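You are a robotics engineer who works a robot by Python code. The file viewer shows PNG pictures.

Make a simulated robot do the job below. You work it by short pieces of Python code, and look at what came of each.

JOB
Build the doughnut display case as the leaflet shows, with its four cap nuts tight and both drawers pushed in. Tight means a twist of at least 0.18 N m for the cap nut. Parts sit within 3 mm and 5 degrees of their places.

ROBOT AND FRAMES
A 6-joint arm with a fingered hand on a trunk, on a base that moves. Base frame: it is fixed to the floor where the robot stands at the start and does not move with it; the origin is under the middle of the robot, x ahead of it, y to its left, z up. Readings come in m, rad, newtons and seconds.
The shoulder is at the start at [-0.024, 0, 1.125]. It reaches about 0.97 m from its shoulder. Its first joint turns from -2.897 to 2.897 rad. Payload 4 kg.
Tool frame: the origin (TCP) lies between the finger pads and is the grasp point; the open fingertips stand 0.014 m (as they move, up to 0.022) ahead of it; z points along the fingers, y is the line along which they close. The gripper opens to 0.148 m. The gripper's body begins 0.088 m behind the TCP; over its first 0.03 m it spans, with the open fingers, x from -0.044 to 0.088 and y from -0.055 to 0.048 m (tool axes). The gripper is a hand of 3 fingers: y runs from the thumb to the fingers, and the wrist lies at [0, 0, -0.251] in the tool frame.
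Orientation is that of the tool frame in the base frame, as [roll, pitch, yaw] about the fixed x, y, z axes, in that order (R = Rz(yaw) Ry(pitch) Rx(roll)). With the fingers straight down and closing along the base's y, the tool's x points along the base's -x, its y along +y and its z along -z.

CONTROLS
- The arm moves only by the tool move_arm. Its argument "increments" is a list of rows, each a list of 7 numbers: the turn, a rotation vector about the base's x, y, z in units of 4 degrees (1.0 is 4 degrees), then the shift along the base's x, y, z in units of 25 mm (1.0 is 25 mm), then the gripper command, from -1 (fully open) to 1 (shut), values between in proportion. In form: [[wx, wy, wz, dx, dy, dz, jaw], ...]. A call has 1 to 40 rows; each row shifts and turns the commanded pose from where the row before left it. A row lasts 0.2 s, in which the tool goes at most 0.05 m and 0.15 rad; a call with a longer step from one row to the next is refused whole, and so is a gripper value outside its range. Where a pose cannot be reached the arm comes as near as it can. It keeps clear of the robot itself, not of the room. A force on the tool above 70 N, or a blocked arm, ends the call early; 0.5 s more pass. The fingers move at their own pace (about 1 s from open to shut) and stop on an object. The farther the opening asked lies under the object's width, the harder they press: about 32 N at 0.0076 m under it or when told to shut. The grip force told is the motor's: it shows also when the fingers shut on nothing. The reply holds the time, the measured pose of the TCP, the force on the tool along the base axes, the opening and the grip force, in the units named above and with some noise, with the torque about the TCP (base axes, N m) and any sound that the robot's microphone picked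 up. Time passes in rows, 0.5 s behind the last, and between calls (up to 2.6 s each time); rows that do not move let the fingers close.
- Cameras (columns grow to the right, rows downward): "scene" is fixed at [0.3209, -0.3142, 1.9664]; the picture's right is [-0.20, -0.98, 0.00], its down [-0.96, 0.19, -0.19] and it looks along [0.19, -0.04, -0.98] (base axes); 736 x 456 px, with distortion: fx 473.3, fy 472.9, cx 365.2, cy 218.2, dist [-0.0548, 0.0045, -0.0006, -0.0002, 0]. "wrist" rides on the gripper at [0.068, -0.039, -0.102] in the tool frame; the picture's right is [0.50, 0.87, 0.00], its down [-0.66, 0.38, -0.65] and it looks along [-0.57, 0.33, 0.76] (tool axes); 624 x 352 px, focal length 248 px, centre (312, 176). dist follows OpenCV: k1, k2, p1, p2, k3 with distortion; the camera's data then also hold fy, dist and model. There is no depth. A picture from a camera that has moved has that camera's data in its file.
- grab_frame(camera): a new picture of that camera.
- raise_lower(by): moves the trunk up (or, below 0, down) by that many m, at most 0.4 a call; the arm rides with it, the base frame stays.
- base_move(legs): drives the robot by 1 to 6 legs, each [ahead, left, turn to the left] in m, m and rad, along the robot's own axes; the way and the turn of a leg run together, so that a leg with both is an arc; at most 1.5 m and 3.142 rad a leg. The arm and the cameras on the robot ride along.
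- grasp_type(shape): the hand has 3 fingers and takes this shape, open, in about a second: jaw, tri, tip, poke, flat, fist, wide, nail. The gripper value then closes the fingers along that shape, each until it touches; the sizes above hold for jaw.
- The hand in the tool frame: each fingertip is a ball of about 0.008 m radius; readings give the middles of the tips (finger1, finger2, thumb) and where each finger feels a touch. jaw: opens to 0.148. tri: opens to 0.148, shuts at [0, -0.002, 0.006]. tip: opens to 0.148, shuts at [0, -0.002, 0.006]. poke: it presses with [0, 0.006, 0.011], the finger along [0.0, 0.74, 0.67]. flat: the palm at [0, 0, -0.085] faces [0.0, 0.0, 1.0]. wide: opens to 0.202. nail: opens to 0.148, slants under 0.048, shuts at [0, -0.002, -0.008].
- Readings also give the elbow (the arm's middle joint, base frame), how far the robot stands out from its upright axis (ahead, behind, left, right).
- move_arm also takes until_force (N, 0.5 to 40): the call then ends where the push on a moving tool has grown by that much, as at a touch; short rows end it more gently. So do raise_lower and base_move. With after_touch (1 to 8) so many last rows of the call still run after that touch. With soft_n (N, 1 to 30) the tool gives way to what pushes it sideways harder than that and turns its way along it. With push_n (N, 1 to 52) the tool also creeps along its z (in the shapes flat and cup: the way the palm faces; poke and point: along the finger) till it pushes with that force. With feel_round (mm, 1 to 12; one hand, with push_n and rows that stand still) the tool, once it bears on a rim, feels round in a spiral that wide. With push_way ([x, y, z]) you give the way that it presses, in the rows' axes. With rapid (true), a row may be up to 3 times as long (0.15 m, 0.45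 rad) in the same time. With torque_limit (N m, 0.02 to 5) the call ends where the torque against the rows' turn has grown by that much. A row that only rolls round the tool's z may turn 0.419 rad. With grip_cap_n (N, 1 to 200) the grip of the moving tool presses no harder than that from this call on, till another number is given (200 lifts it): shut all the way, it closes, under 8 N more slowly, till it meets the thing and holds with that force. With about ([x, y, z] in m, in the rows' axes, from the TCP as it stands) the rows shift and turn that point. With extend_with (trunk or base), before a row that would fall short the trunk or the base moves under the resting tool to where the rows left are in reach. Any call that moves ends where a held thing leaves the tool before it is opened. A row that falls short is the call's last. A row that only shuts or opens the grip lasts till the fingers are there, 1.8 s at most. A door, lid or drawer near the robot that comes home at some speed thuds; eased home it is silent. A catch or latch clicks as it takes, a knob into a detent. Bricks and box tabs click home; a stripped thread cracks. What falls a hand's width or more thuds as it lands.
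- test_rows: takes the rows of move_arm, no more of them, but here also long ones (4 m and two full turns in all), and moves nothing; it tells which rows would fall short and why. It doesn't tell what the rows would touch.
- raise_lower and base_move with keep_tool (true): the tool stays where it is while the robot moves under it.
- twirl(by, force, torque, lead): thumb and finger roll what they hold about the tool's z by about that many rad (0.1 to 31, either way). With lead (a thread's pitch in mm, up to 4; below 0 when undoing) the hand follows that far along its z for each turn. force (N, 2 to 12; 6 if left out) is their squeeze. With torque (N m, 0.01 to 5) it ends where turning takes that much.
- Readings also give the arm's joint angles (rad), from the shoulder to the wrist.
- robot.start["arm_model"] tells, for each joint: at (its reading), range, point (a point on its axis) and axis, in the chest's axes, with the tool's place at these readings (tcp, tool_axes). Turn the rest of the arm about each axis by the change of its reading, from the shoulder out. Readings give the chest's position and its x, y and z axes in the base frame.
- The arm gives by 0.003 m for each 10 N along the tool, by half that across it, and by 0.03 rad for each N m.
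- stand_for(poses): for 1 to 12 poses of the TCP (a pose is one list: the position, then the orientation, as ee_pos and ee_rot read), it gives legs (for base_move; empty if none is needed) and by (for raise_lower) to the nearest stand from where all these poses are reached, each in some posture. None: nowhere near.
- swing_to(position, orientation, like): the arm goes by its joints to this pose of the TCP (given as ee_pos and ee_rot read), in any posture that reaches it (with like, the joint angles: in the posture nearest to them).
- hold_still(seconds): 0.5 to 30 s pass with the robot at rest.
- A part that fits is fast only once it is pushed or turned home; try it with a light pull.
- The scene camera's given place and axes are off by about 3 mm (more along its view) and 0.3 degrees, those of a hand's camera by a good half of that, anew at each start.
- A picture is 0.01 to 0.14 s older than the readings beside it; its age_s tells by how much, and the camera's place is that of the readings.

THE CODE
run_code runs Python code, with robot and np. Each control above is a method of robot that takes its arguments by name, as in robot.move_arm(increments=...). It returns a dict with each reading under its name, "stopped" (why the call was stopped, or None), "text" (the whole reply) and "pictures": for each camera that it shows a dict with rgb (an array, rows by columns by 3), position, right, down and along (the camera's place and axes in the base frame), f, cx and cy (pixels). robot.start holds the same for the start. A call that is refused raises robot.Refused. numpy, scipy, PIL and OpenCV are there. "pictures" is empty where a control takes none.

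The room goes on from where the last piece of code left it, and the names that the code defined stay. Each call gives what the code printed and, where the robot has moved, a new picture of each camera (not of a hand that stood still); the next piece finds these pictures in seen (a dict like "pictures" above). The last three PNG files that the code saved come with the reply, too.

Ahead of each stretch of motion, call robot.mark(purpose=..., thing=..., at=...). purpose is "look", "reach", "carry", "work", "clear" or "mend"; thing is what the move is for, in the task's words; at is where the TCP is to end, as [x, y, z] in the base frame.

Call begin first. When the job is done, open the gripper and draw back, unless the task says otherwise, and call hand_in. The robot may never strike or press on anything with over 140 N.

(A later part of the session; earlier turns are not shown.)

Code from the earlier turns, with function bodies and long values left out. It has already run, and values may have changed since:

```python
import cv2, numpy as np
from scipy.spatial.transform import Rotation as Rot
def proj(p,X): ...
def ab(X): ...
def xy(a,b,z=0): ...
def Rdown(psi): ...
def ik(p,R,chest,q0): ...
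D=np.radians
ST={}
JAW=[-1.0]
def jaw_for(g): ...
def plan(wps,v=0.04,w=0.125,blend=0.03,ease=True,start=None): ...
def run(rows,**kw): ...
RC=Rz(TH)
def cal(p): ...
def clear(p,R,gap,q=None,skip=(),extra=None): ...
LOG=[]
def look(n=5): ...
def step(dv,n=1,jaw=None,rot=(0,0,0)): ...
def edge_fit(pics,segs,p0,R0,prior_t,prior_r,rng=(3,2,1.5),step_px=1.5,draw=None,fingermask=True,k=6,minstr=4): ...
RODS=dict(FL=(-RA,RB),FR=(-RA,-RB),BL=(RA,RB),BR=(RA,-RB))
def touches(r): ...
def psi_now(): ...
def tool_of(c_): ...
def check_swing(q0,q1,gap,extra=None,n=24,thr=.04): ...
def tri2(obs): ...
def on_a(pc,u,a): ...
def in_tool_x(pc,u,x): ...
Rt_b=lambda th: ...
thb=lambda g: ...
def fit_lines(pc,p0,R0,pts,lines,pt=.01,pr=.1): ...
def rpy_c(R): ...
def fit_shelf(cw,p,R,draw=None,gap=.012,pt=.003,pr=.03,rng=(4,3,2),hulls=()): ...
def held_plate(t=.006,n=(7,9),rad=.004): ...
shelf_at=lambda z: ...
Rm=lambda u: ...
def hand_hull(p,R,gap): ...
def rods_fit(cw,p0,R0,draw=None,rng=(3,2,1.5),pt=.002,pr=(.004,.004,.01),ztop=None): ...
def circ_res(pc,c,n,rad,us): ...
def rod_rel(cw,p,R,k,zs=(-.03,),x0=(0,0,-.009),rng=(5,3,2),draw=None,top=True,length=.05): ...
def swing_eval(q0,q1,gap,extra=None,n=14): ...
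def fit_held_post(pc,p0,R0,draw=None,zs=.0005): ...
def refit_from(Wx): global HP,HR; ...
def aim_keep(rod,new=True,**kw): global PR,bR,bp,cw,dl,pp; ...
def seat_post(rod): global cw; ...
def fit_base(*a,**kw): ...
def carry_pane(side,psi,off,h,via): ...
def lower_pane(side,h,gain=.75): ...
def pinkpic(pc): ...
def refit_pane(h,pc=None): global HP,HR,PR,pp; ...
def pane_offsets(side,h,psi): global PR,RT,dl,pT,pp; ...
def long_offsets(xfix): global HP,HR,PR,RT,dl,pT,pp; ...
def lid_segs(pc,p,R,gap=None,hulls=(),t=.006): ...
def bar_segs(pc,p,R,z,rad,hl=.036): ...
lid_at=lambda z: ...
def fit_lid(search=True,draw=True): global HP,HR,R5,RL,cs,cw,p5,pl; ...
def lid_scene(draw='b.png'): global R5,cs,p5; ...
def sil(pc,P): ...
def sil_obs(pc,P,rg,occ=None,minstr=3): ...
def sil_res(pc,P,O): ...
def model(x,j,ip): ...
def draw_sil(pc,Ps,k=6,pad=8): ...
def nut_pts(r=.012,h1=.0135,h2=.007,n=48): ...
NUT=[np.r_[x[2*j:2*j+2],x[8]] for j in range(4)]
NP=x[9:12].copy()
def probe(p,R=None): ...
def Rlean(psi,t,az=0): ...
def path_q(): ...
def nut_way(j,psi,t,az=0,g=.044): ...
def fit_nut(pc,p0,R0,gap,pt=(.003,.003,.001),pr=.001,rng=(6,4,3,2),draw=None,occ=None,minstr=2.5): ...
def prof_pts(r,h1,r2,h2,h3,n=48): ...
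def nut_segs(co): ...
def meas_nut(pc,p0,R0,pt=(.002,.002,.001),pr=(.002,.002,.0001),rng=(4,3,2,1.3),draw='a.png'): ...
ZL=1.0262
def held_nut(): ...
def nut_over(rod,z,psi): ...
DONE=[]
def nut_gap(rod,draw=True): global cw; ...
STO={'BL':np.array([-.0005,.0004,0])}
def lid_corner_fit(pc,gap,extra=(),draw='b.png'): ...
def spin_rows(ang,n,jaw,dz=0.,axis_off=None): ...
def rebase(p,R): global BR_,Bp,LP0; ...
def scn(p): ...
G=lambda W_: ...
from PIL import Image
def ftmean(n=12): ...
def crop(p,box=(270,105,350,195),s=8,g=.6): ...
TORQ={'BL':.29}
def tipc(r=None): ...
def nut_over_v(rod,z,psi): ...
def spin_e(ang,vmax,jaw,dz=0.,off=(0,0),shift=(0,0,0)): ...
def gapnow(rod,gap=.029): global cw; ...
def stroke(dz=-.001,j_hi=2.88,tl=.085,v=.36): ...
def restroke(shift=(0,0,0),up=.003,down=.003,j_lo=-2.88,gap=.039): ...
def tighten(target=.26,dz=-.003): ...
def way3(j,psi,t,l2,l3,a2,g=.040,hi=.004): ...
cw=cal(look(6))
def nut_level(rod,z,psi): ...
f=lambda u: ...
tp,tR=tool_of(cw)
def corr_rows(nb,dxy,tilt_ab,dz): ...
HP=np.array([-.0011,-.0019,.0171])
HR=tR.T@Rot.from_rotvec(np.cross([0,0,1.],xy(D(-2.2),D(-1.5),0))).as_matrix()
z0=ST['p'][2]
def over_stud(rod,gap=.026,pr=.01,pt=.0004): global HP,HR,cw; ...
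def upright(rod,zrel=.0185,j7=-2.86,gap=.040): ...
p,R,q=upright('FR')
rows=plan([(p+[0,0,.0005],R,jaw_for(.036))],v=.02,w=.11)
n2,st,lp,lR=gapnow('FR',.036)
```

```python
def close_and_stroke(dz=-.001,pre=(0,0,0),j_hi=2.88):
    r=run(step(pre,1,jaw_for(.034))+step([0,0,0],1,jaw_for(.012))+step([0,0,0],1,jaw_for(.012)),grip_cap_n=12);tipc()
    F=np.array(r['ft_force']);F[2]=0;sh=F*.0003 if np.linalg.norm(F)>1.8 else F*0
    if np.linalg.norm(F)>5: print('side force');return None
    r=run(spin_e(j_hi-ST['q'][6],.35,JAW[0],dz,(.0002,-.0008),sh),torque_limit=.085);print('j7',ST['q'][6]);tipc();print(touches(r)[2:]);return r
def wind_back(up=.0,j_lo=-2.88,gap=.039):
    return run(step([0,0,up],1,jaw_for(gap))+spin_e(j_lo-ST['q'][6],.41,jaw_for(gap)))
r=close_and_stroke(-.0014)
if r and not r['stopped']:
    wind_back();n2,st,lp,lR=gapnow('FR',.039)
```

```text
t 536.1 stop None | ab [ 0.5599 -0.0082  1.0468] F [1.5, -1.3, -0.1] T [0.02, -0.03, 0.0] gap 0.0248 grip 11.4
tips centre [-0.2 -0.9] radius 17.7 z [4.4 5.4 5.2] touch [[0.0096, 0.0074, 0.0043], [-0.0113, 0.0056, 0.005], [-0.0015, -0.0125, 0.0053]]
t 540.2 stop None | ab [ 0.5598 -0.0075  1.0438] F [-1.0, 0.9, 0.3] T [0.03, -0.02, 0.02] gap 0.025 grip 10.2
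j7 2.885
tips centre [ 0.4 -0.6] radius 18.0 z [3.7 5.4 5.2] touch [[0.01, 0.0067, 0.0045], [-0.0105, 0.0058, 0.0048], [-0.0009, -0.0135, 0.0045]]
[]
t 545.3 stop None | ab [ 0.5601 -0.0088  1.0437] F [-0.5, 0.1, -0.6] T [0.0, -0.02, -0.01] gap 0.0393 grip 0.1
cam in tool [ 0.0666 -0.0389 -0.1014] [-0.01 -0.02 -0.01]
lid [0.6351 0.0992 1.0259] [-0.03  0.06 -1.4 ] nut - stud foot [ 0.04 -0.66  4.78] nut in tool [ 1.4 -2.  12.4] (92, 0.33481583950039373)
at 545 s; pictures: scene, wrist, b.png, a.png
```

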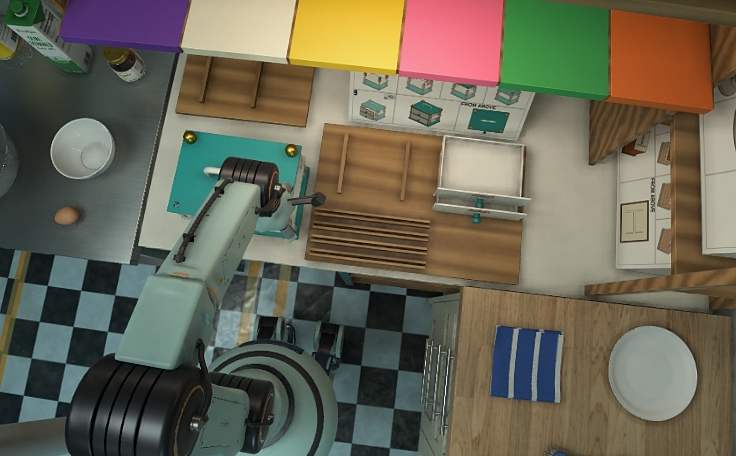

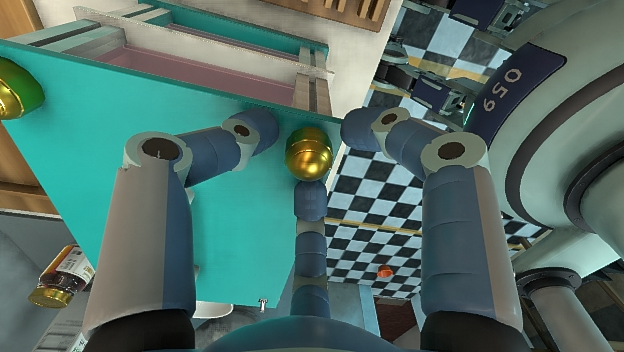

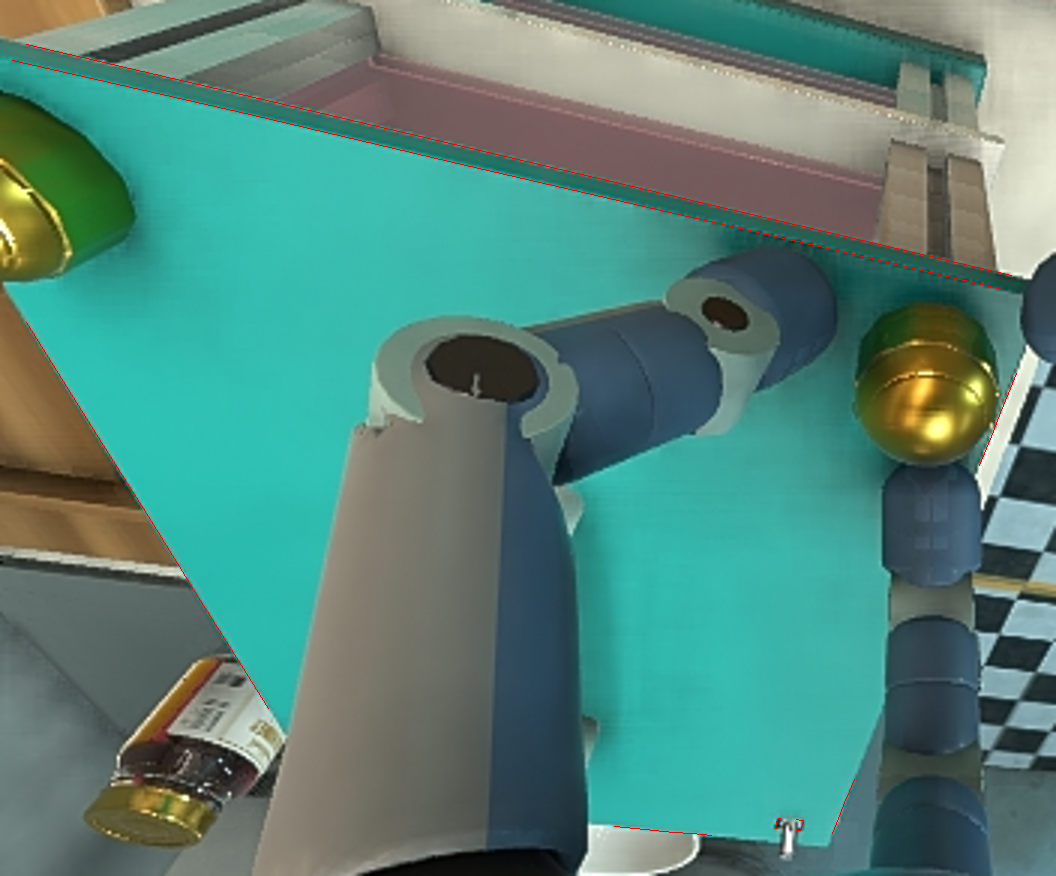

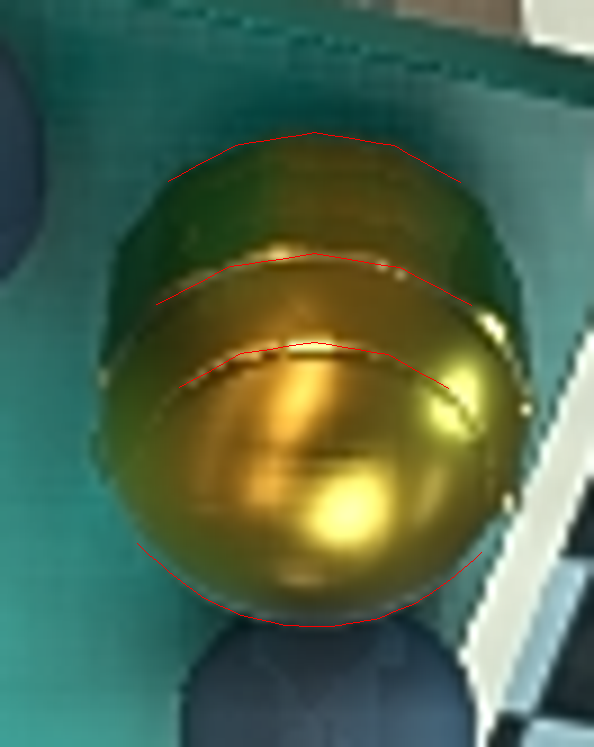

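```python
r=close_and_stroke(-.0016,(0,0,.0012))
if r and not r['stopped']:
    wind_back();n2,st,lp,lR=gapnow('FR',.039)
```

```text
t 546.8 stop None | ab [ 0.5602 -0.0072  1.044 ] F [1.7, 0.0, 0.6] T [0.0, -0.02, -0.01] gap 0.028 grip 8.4
tips centre [-0.4 -0.5] radius 18.3 z [4.  3.4 5.1] touch [[0.0103, 0.0066, 0.0038], [-0.0106, 0.0072, 0.0044], [0.001, -0.0124, 0.0053]]
t 550.8 stop None | ab [ 0.5611 -0.008   1.0434] F [0.0, 3.0, -0.1] T [-0.01, -0.02, 0.02] gap 0.0287 grip 12.3
j7 2.873
tips centre [-0.6 -0.7] radius 18.2 z [4.2 3.4 4.1] touch [[0.0102, 0.0062, 0.0028], [-0.0107, 0.0076, 0.0046], [0.0013, -0.0128, 0.0042]]
[]
t 555.2 stop None | ab [ 0.5608 -0.0082  1.043 ] F [0.3, 0.1, 0.0] T [0.04, -0.01, 0.05] gap 0.039 grip 0.1
cam in tool [ 0.0674 -0.0379 -0.1012] [-0.27 -0.05  0.07]
lid [0.6346 0.1001 1.0255] [-0.02  0.05 -1.33] nut - stud foot [-0.08 -0.41  3.57] nut in tool [ 0.9 -2.  13.5] (89, 0.29849863557324396)
at 555 s; pictures: scene, wrist, b.png, a.png
```

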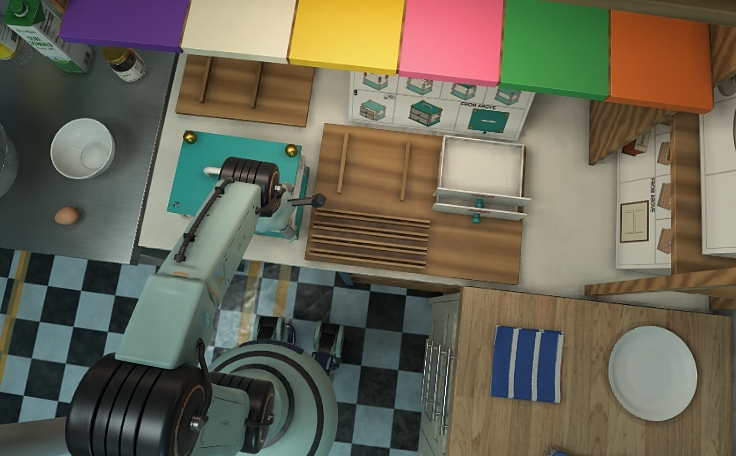

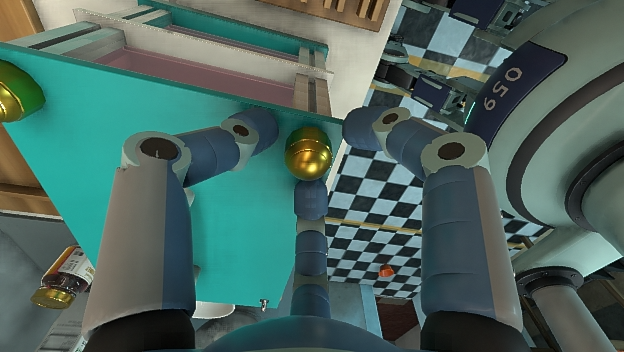

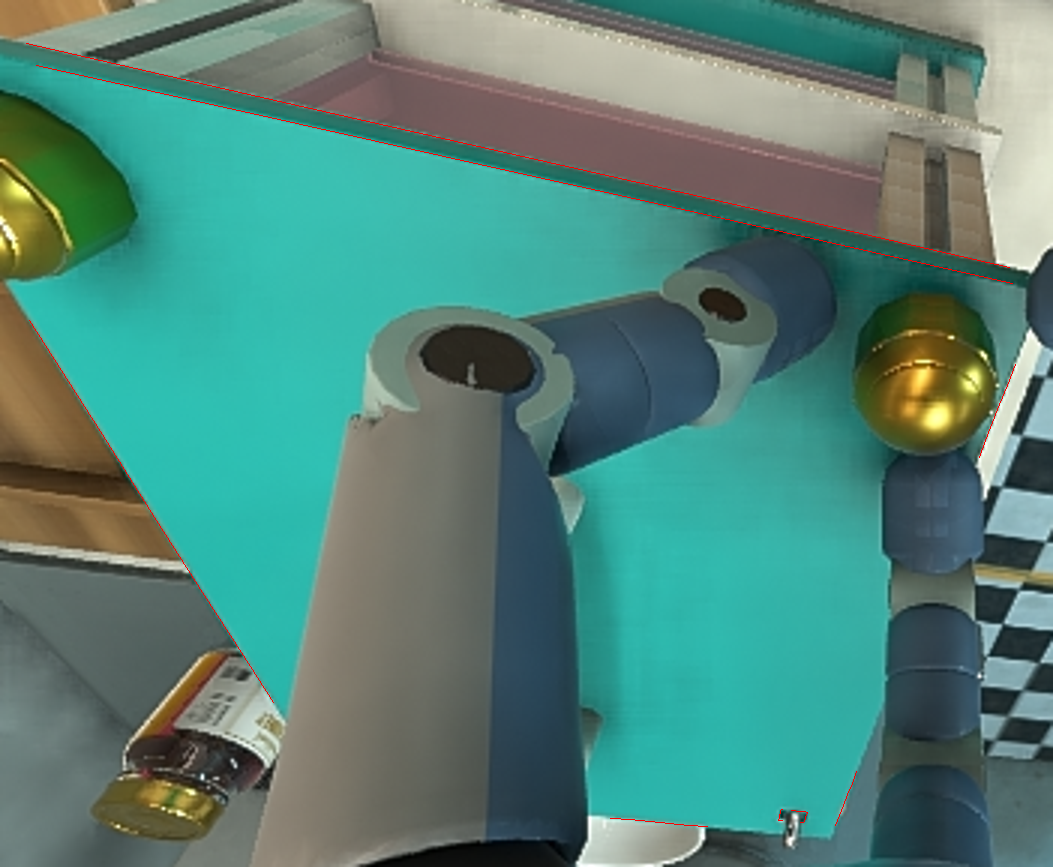

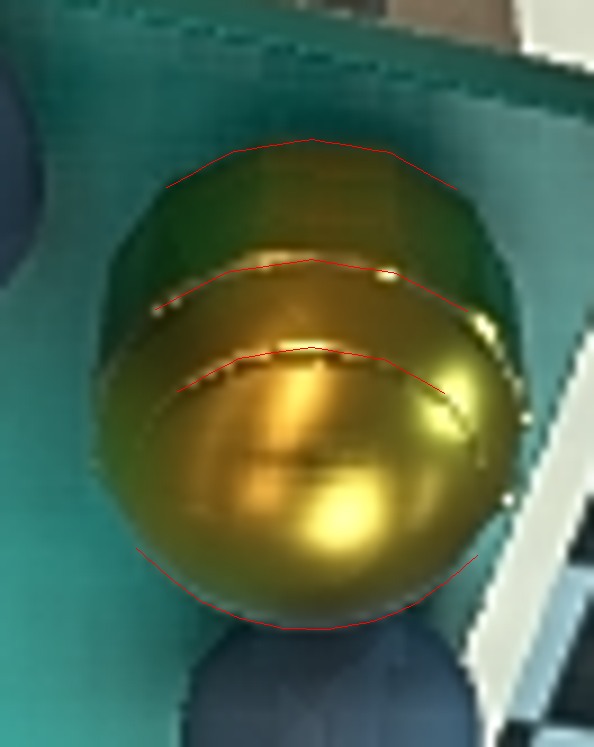

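```python
for i in range(2):
    r=close_and_stroke(-.0008,(0,0,.0004))
    if (not r) or r['stopped']: break
    wind_back(max(0,1.0435-ST['p'][2]));n2,st,lp,lR=gapnow('FR',.039)
if r and r['stopped']: n2,st,lp,lR=gapnow('FR',.026)
```

```text
t 556.6 stop None | ab [ 0.5606 -0.0082  1.0451] F [-0.2, 2.3, -0.5] T [0.03, -0.01, -0.02] gap 0.0254 grip 8.4
tips centre [-1.  -0.6] radius 18.4 z [4.3 5.2 4.8] touch [[0.0103, 0.0053, 0.0044], [-0.0127, 0.0055, 0.005], [-0.0002, -0.0135, 0.0049]]
t 560.7 stop None | ab [ 0.5582 -0.01    1.0436] F [-3.1, 0.7, -0.1] T [0.01, 0.01, 0.0] gap 0.0252 grip 11.9
j7 2.882
tips centre [-1.  -1.5] radius 17.5 z [3.3 5.1 4.8] touch [[0.0095, 0.0049, 0.0037], [-0.0128, 0.0044, 0.0049], [0.0004, -0.0137, 0.0055]]
[]
t 565.1 stop None | ab [ 0.5586 -0.0098  1.044 ] F [-0.4, -0.2, -0.9] T [0.01, 0.01, 0.02] gap 0.0384 grip 0.0
cam in tool [ 0.0664 -0.0396 -0.1009] [-0.15  0.08 -0.05]
lid [0.634  0.0988 1.026 ] [ 0.04  0.06 -1.25] nut - stud foot [-0.   -0.38  2.54] nut in tool [ 0.7 -2.1 14.7] (88, 0.2794559997540877)
t 566.8 stop None | ab [ 0.5606 -0.0094  1.0437] F [0.1, 0.1, -0.4] T [-0.04, -0.01, -0.03] gap 0.0225 grip 8.2
tips centre [-0.7  0. ] radius 18.1 z [5.4 4.9 5.7] touch [[0.0085, 0.007, 0.0048], [-0.0112, 0.0072, 0.0045], [-0.0006, -0.0131, 0.0059]]
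t 570.9 stop None | ab [ 0.561  -0.0097  1.0432] F [2.5, -2.8, -0.2] T [0.03, -0.05, 0.06] gap 0.0217 grip 11.3
j7 2.882
tips centre [-0.7 -0.2] radius 17.9 z [4.7 6.  5.7] touch [[0.0093, 0.0077, 0.0052], [-0.0111, 0.0065, 0.0056], [-0.0011, -0.0134, 0.0049]]
[]
t 575.5 stop None | ab [ 0.5608 -0.0092  1.0442] F [0.1, -0.6, 0.3] T [0.04, 0.02, 0.0] gap 0.0392 grip 0.1
cam in tool [ 0.0672 -0.0383 -0.1017] [-0.19 -0.03 -0.01]
lid [0.6347 0.0991 1.0265] [ 0.04  0.09 -1.35] nut - stud foot [-0.08 -0.47  1.82] nut in tool [ 1.  -1.6 16. ] (88, 0.36303778657584873)
at 576 s; pictures: scene, wrist, b.png, a.png
```

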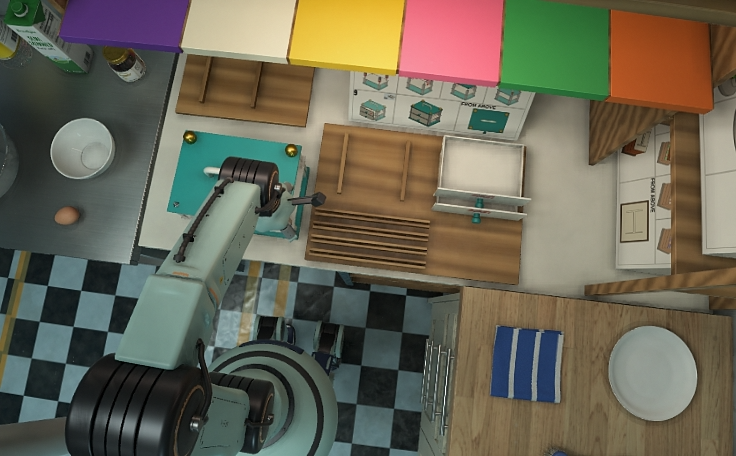

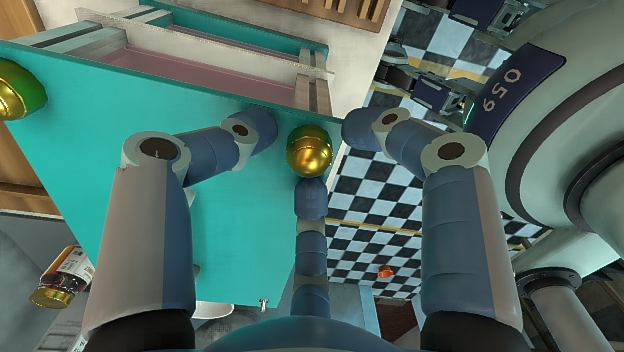

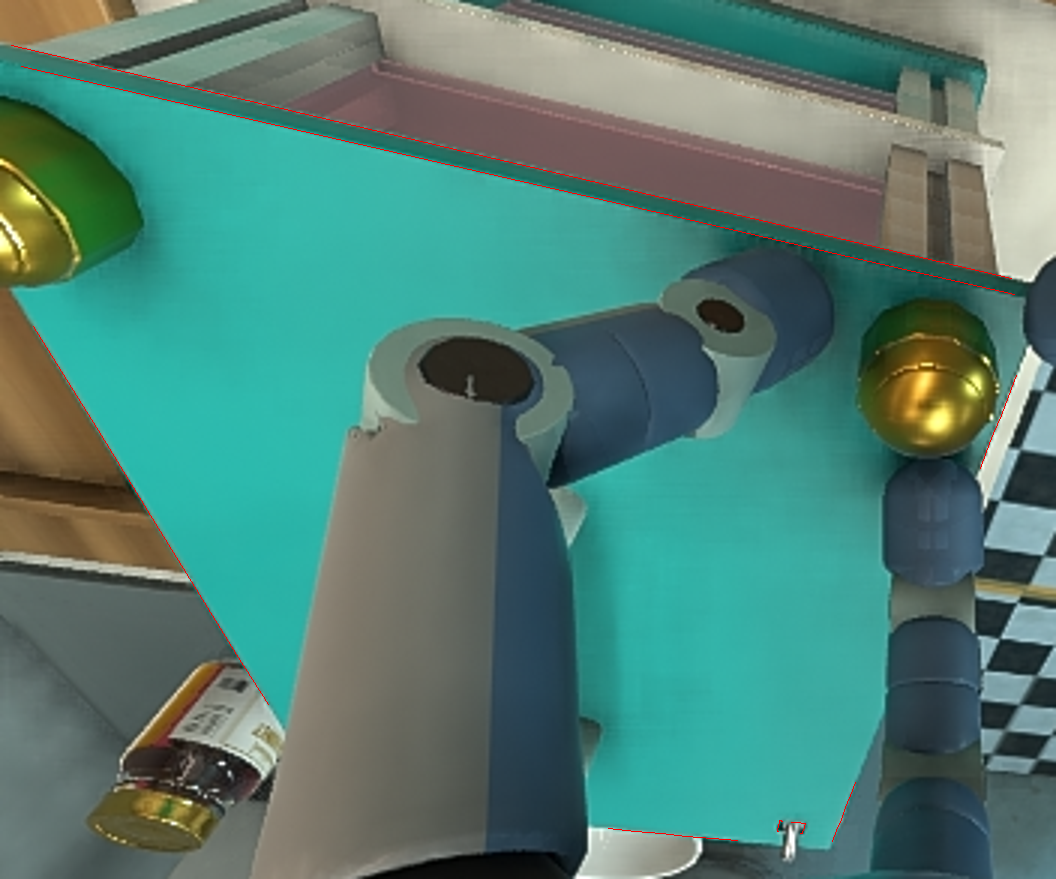

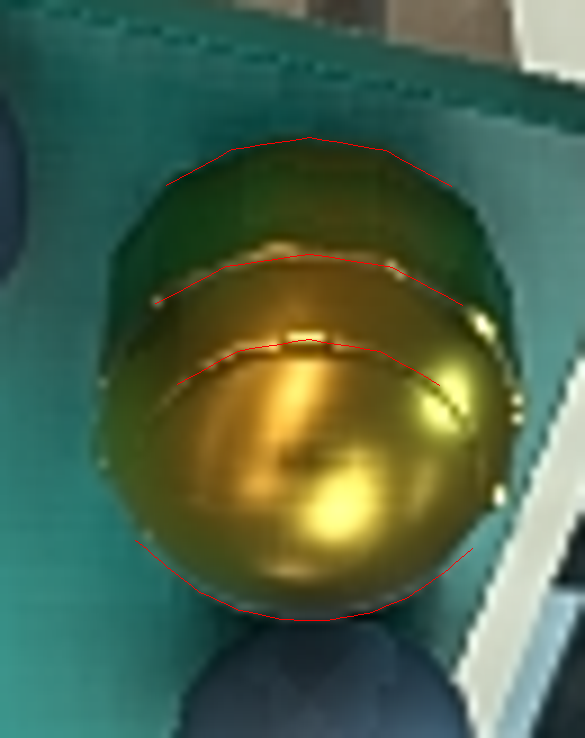

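```python
r=close_and_stroke(-.0006,(0,0,-.0012))
n2,st,lp,lR=gapnow('FR',.026)
```

```text
t 577.0 stop None | ab [ 0.5614 -0.0078  1.0437] F [0.5, 1.7, -0.8] T [0.0, 0.02, -0.02] gap 0.0297 grip 11.9
tips centre [-0.9 -1.1] radius 18.7 z [4.5 3.6 4.3] touch [[0.0106, 0.0065, 0.0028], [-0.0114, 0.0068, 0.004], [0.001, -0.0121, 0.0043]]
t 578.8 stop stopped in row 7: the torque grew by the amount asked; the commanded pose is now the measured one | ab [ 0.5604 -0.0061  1.042 ] F [0.9, 4.8, -0.5] T [0.01, -0.03, 0.06] gap 0.0302 grip 11.9
j7 -1.211
tips centre [-0.1 -0.9] radius 18.1 z [3.6 4.2 3.1] touch [[0.0072, 0.0074, 0.0025], [-0.0119, 0.005, 0.0025], [-0.001, -0.0129, 0.0027]]
[]
cam in tool [ 0.0682 -0.0399 -0.1006] [-0.23  0.09 -0.15]
lid [0.6334 0.099  1.0256] [ 0.04 -0.04 -1.16] nut - stud foot [-0.73  0.39  0.91] nut in tool [ 0.7 -2.2 14.7] (87, 0.3210725526924869)
at 579 s; pictures: scene, wrist, b.png, a.png
```

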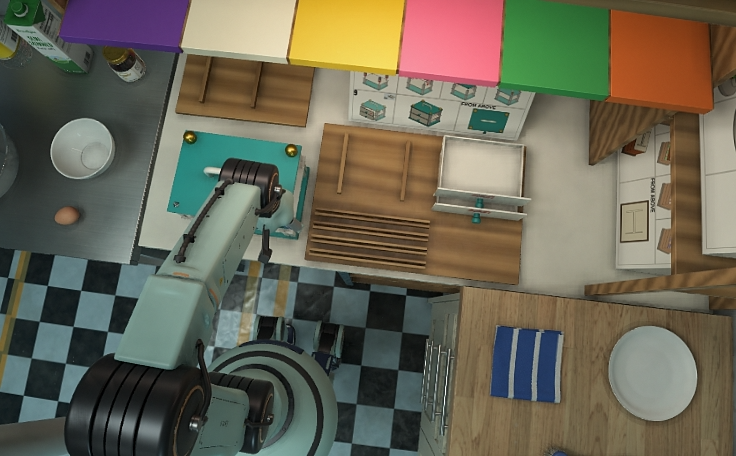

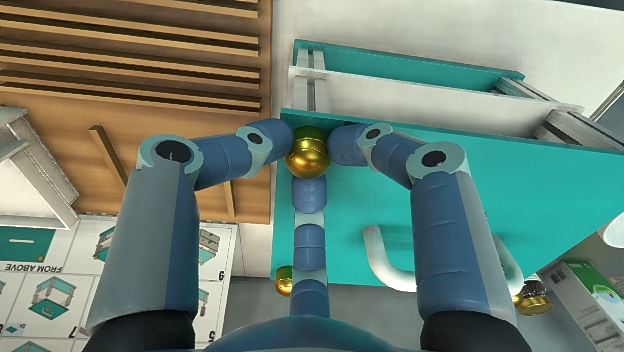

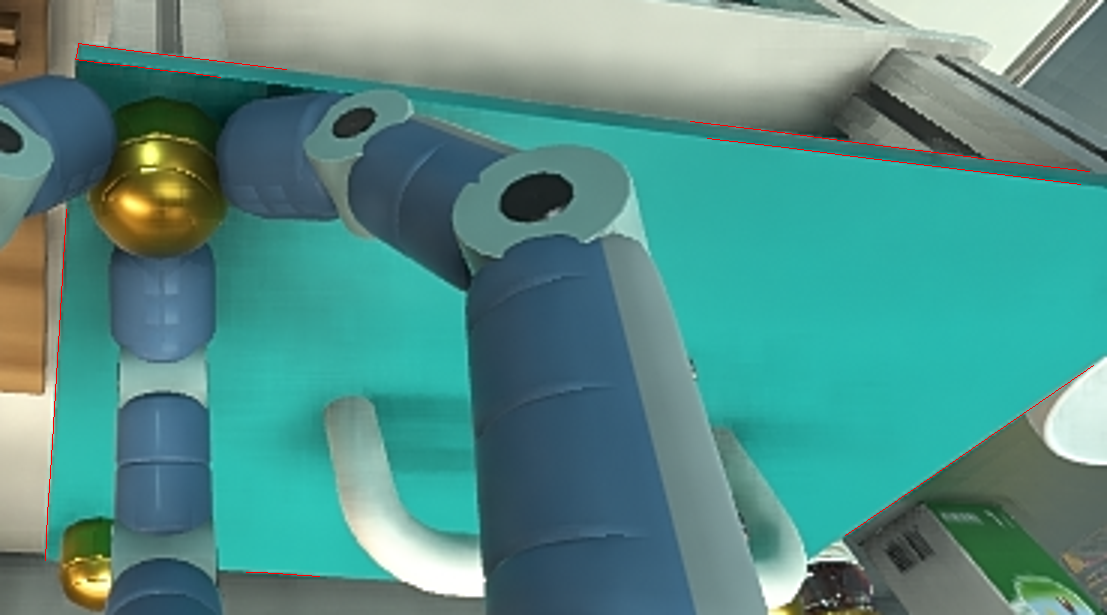

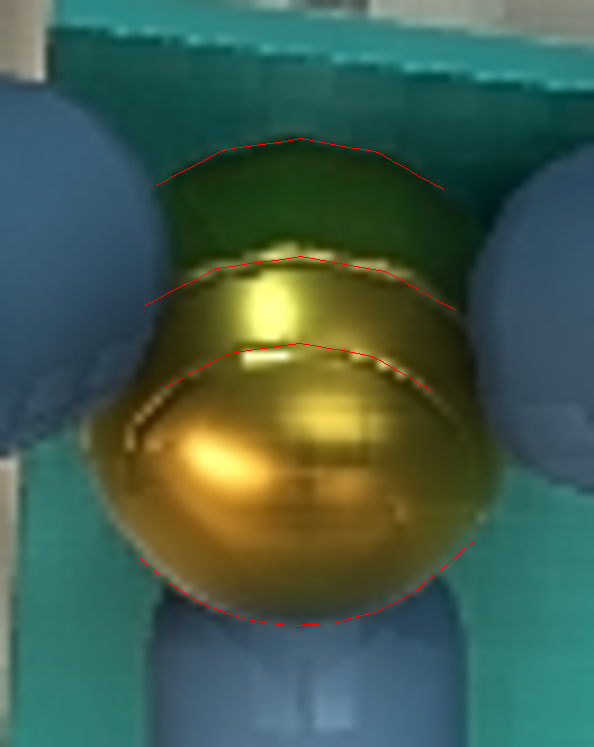

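```python
def tighten(target=.26,dz=-.0025,sh=(0,0)):
    r=run(step([sh[0],sh[1],dz],3)+step([0,0,0],2),grip_cap_n=22,until_force=12);c=tipc();T1=r['ft_torque'][2];F=np.array(r.get('mean force',r['ft_force']));print(F)
    F[2]=0;s2=F*.0003 if np.linalg.norm(F)>1.8 else F*0
    R_0=ST['R'].copy();lim=float(np.clip(target-max(T1,0),.12,.25))
    ang=min(1.0,2.95-ST['q'][6]);n=int(ang/.05)
    r=run(step(s2,2)+spin_rows(ang,n,JAW[0],0,ST['R']@np.r_[c*.5+[0,-.0004],0]),grip_cap_n=30,torque_limit=lim)
    print('limit',lim,r['text'].split('\n')[-1],'turned',Rot.from_matrix(ST['R']@R_0.T).as_rotvec().round(3));tipc();print(touches(r)[2:])
    print('tip heights over lid',((ST['p'][2]-np.array(r['fingertips'])[:,2]-ZL)*1e3).round(1));return r
r=tighten(sh=(.0003,.0014))
```

```text
t 580.1 stop None | ab [ 0.5616 -0.0065  1.0413] F [-0.8, 1.0, 2.4] T [-0.06, 0.03, -0.03] gap 0.03 grip 22.0
tips centre [-0.8 -1.6] radius 17.1 z [3.9 3.  4. ] touch [[0.009, 0.0067, 0.0024], [-0.0107, 0.0047, 0.0016], [-0.0001, -0.0141, 0.0027]]
[0.69 1.67 2.59]
t 582.9 stop stopped in row 10: the torque grew by the amount asked; the commanded pose is now the measured one | ab [ 0.563  -0.0068  1.041 ] F [3.7, -0.8, 0.6] T [0.02, 0.1, 0.25] gap 0.0305 grip 30.0
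limit 0.25 stopped in row 10: the torque grew by the amount asked; the commanded pose is now the measured one turned [ 0.004 -0.    -0.352]
tips centre [ 1.6 -2.4] radius 16.8 z [3.  1.9 2.9] touch [[0.0133, 0.0032, 0.0029], [-0.0075, 0.0055, 0.0022], [0.0004, -0.0139, 0.003]]
[]
tip heights over lid [11.8 12.9 11.9]
at 583 s; pictures: scene, wrist
```

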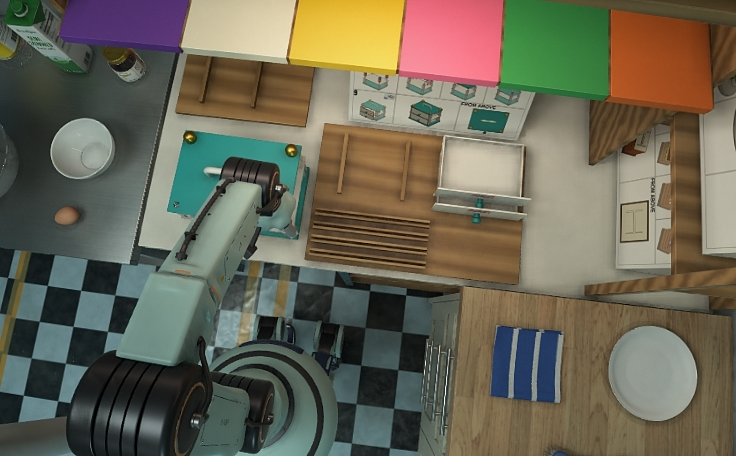

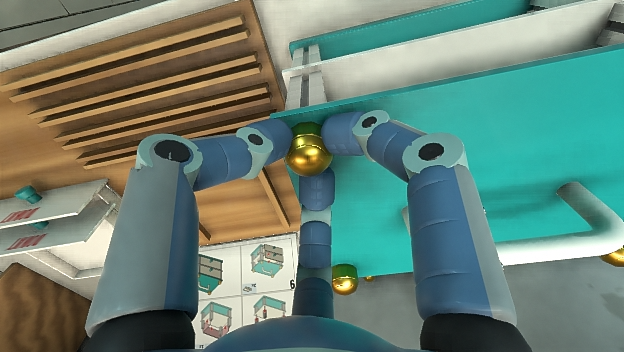

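```python
R_0=ST['R'].copy()
r=run(spin_rows(.15,5,JAW[0],0,ST['R']@np.r_[.0012,-.002,0]),torque_limit=.05);print(r['text'].split('\n')[-1],'turned',Rot.from_matrix(ST['R']@R_0.T).as_rotvec().round(3));tipc();print(touches(r)[2:])
n2,st,lp,lR=gapnow('FR',.028)
```

```text
t 583.8 stop stopped in row 2: the torque grew by the amount asked; the commanded pose is now the measured one | ab [ 0.5642 -0.0074  1.0419] F [1.1, 2.1, 0.1] T [0.02, 0.03, 0.17] gap 0.0308 grip 29.9
stopped in row 2: the torque grew by the amount asked; the commanded pose is now the measured one turned [-0.002  0.007 -0.019]
tips centre [ 2.1 -2.5] radius 16.8 z [3.3 1.8 2.9] touch [[0.0108, 0.0039, 0.0022], [-0.0087, 0.0049, 0.0019], [0.0006, -0.0149, 0.0029]]
[]
cam in tool [ 0.0683 -0.0387 -0.1013] [-0.23 -0.01  0.06]
lid [0.635  0.0982 1.0269] [-0.02 -0.11 -1.33] nut - stud foot [-0.78  0.82  1.25] nut in tool [ 2.6 -3.8 13.6] (92, 0.2727703258262757)
at 584 s; pictures: scene, wrist, b.png, a.png
```

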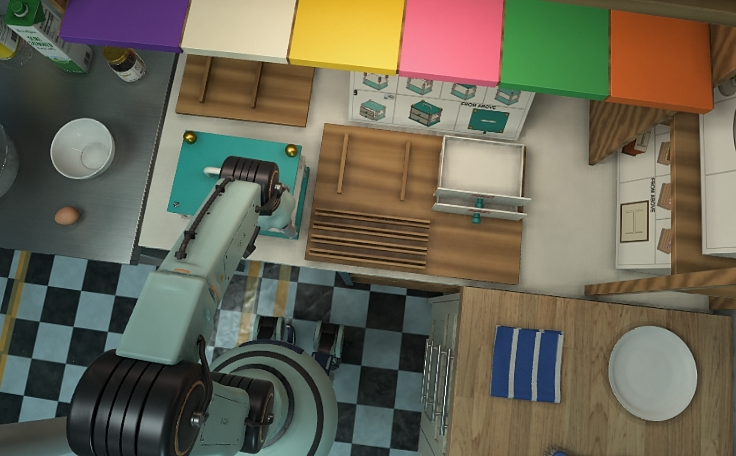

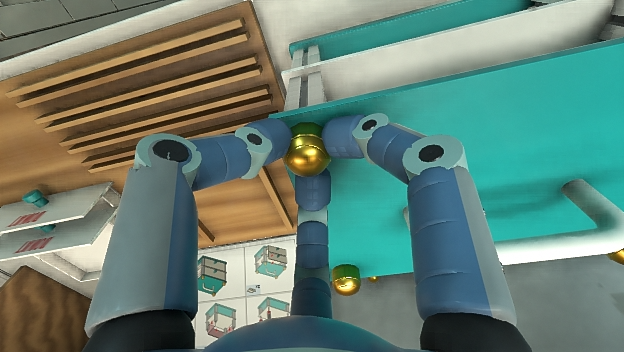

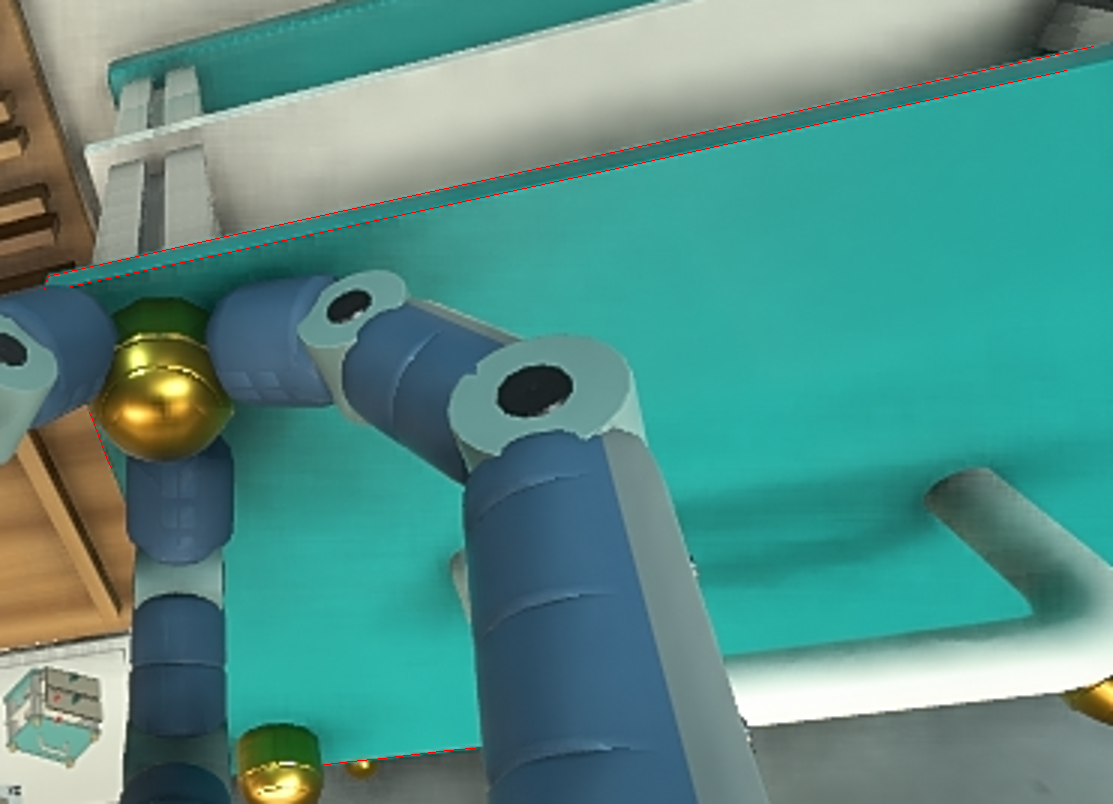

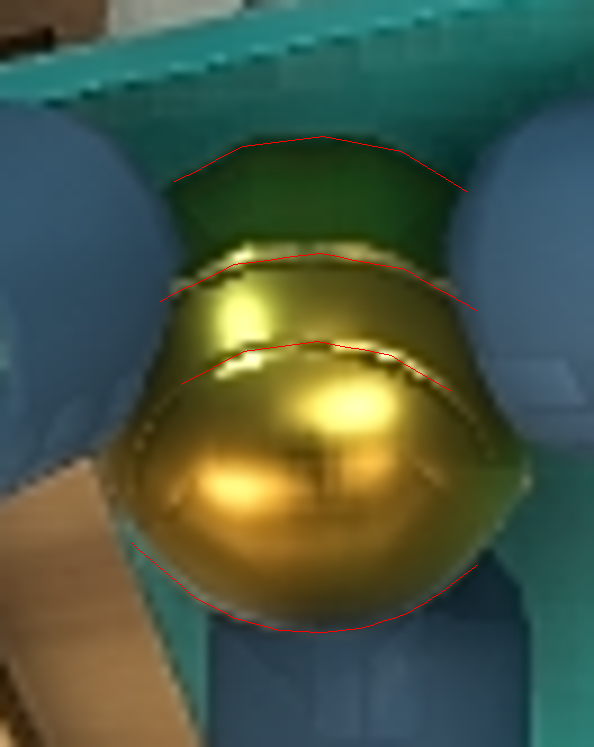

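```python
R_0=ST['R'].copy()
r=run(spin_rows(.4,8,JAW[0],-.0008,ST['R']@np.r_[.0012,-.002,0]),torque_limit=.12);print(r['text'].split('\n')[-1],'turned',Rot.from_matrix(ST['R']@R_0.T).as_rotvec().round(3));tipc();print(touches(r)[2:])
```

```text
t 584.9 stop stopped in row 3: the torque grew by the amount asked; the commanded pose is now the measured one | ab [ 0.5644 -0.0074  1.042 ] F [0.0, 0.4, -0.5] T [-0.02, 0.05, 0.27] gap 0.0312 grip 29.9
stopped in row 3: the torque grew by the amount asked; the commanded pose is now the measured one turned [ 0.     0.    -0.065]
tips centre [ 0.9 -2.5] radius 16.7 z [2.9 2.1 2.9] touch [[0.0108, 0.0044, 0.0016], [-0.0091, 0.0042, 0.0011], [0.001, -0.0153, 0.0031]]
[]
at 585 s; pictures: scene, wrist
```

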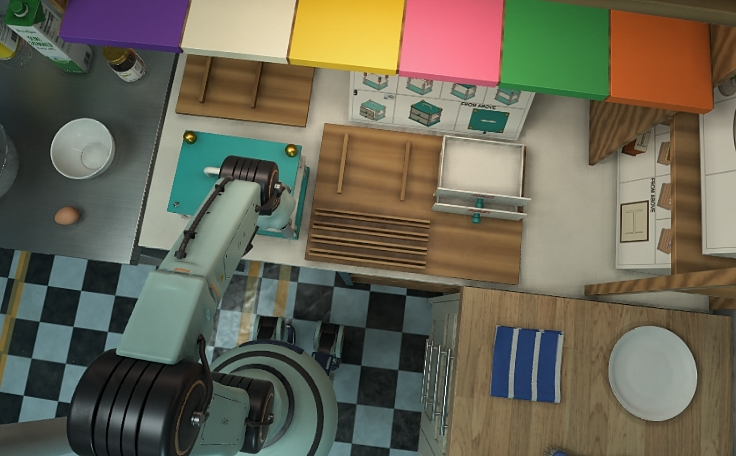

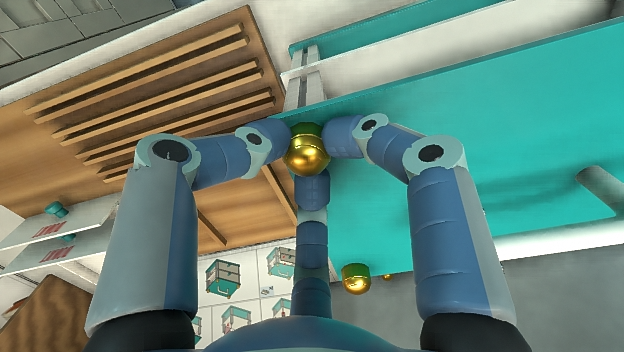

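```python
DONE.append('FR');TORQ['FR']=.27;rebase(lp,lR)
p0=ST['p'].copy();ps0=psi_now();print(ps0)
for psi in(-150,-30,-90,-210):
  for t in(21,23,25,27,30):
    pg,Rg=nut_way(3,psi,t)[-1]
    q,e=ik(pg,Rg,ST['ch'],np.array([-0.04,1.07,0,.74,-.02,1.0,-1.5-D(psi)]))
    c=clear(pg,Rg,.036,q,skip=('counter','nut3'))
    print(psi,t,'e',round(e,4),q.round(2),{k:(round(v[0]*1e3),v[1]) for k,v in c.items() if v[0]<.03})
```

```text
-48.020699945429705
-150 21 e 0.0 [-0.    1.19  0.    0.53 -0.01  0.93  1.07] {'wall': (0, 'f1'), 'tray2': (0, 'th')}
-150 23 e 0.0 [-0.    1.13  0.    0.65 -0.01  0.82  1.07] {'wall': (3, 'f1'), 'tray2': (0, 'th')}
-150 25 e 0.0 [-0.    1.09  0.    0.75 -0.01  0.73  1.07] {'wall': (5, 'f1'), 'tray2': (-1, 'th')}
-150 27 e 0.0 [-0.    1.06  0.    0.83 -0.02  0.65  1.08] {'wall': (8, 'f1'), 'tray2': (-1, 'th')}
-150 30 e 0.0 [-0.    1.02  0.    0.93 -0.02  0.54  1.08] {'wall': (12, 'f1'), 'tray2': (-1, 'th')}
-30 21 e 0.0 [-0.    1.19  0.    0.52 -0.01  0.93 -1.02] {'wall': (0, 'f2'), 'tray2': (0, 'f1')}
-30 23 e 0.0 [-0.    1.13  0.    0.65 -0.01  0.82 -1.02] {'wall': (3, 'f2'), 'tray2': (0, 'f1')}
-30 25 e 0.0 [-0.    1.09  0.    0.75 -0.01  0.73 -1.02] {'wall': (5, 'f2'), 'tray2': (-1, 'f1')}
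-30 27 e 0.0 [-0.    1.06  0.    0.83 -0.02  0.65 -1.02] {'wall': (8, 'f2'), 'tray2': (-1, 'f1')}
-30 30 e 0.0 [-0.    1.02  0.    0.93 -0.02  0.54 -1.01] {'wall': (12, 'f2'), 'tray2': (-1, 'f1')}
-90 21 e 0.0 [-0.    1.19  0.    0.52 -0.01  0.93  0.02] {'wall': (27, 'f1'), 'tray2': (-5, 'th')}
-90 23 e 0.0 [-0.    1.13  0.    0.65 -0.01  0.82  0.03] {'wall': (28, 'f1'), 'tray2': (-6, 'th')}
-90 25 e 0.0 [-0.    1.09  0.    0.75 -0.01  0.73  0.03] {'wall': (29, 'f1'), 'tray2': (-6, 'th')}
-90 27 e 0.0 [-0.    1.06  0.    0.83 -0.02  0.65  0.03] {'wall': (29, 'f1'), 'tray2': (-7, 'th')}
-90 30 e 0.0 [-0.    1.02  0.    0.93 -0.02  0.54  0.04] {'tray2': (-7, 'th')}
-210 21 e 0.0 [-0.    1.19  0.    0.53 -0.01  0.93  2.12] {'wall': (-5, 'cam'), 'tray2': (-5, 'f2')}
-210 23 e 0.0 [-0.    1.13  0.    0.65 -0.01  0.82  2.12] {'wall': (0, 'cam'), 'tray2': (-6, 'f2')}
-210 25 e 0.0 [-0.    1.09  0.    0.75 -0.01  0.73  2.12] {'wall': (5, 'cam'), 'tray2': (-6, 'f2')}
-210 27 e 0.0 [-0.    1.06  0.    0.83 -0.02  0.65  2.12] {'wall': (10, 'cam'), 'tray2': (-7, 'f2')}
-210 30 e 0.0 [-0.    1.02  0.    0.93 -0.02  0.54  2.13] {'wall': (18, 'cam'), 'tray2': (-7, 'f2')}
at 585 s; pictures: none, as the robot has not moved
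```

```python
for i,p_ in enumerate(LOG[-24:]):
    if ab(p_['tp'])[0]>.9: print(len(LOG)-24+i,ab(p_['tp']))
idx=[i for i,p_ in enumerate(LOG) if 'tp' in p_ and ab(p_['tp'])[0]>.9]
pa,pb=cal(LOG[idx[-4]]),cal(LOG[idx[-2]])
ims=[]
for pc_ in(pa,pb):
    im=Image.fromarray(((pc_['rgbf']/255)**.6*255).astype(np.uint8)).resize((1248,704),Image.LANCZOS)
    from PIL import ImageDraw
    dr=ImageDraw.Draw(im)
    for a_,col in((1.061,'red'),):
        P=[tuple((proj(pc_,xy(a_,b_,.860))+.5)*2) for b_ in np.linspace(-.15,.2,30)]
        for u in P: dr.ellipse([u[0]-1.5,u[1]-1.5,u[0]+1.5,u[1]+1.5],fill=col)
    ims.append(im)
ims[0].save('a.png');ims[1].save('b.png')
n4,_=meas_nut(pa,NUT[3],np.eye(3),pt=(.004,.004,.0004),pr=(.001,.001,.0001),rng=(5,3,2,1.3),draw='c.png');print(ab(n4),edge_fit.info)
```

```text
104 [0.9168 0.0355 0.8907]
105 [0.9169 0.0332 0.8856]
117 [0.9523 0.047  0.8931]
118 [0.9548 0.0451 0.8893]
[1.0147 0.0137 0.8714] (48, 0.42812019723849937)
at 585 s; pictures: a.png, b.png, c.png
```

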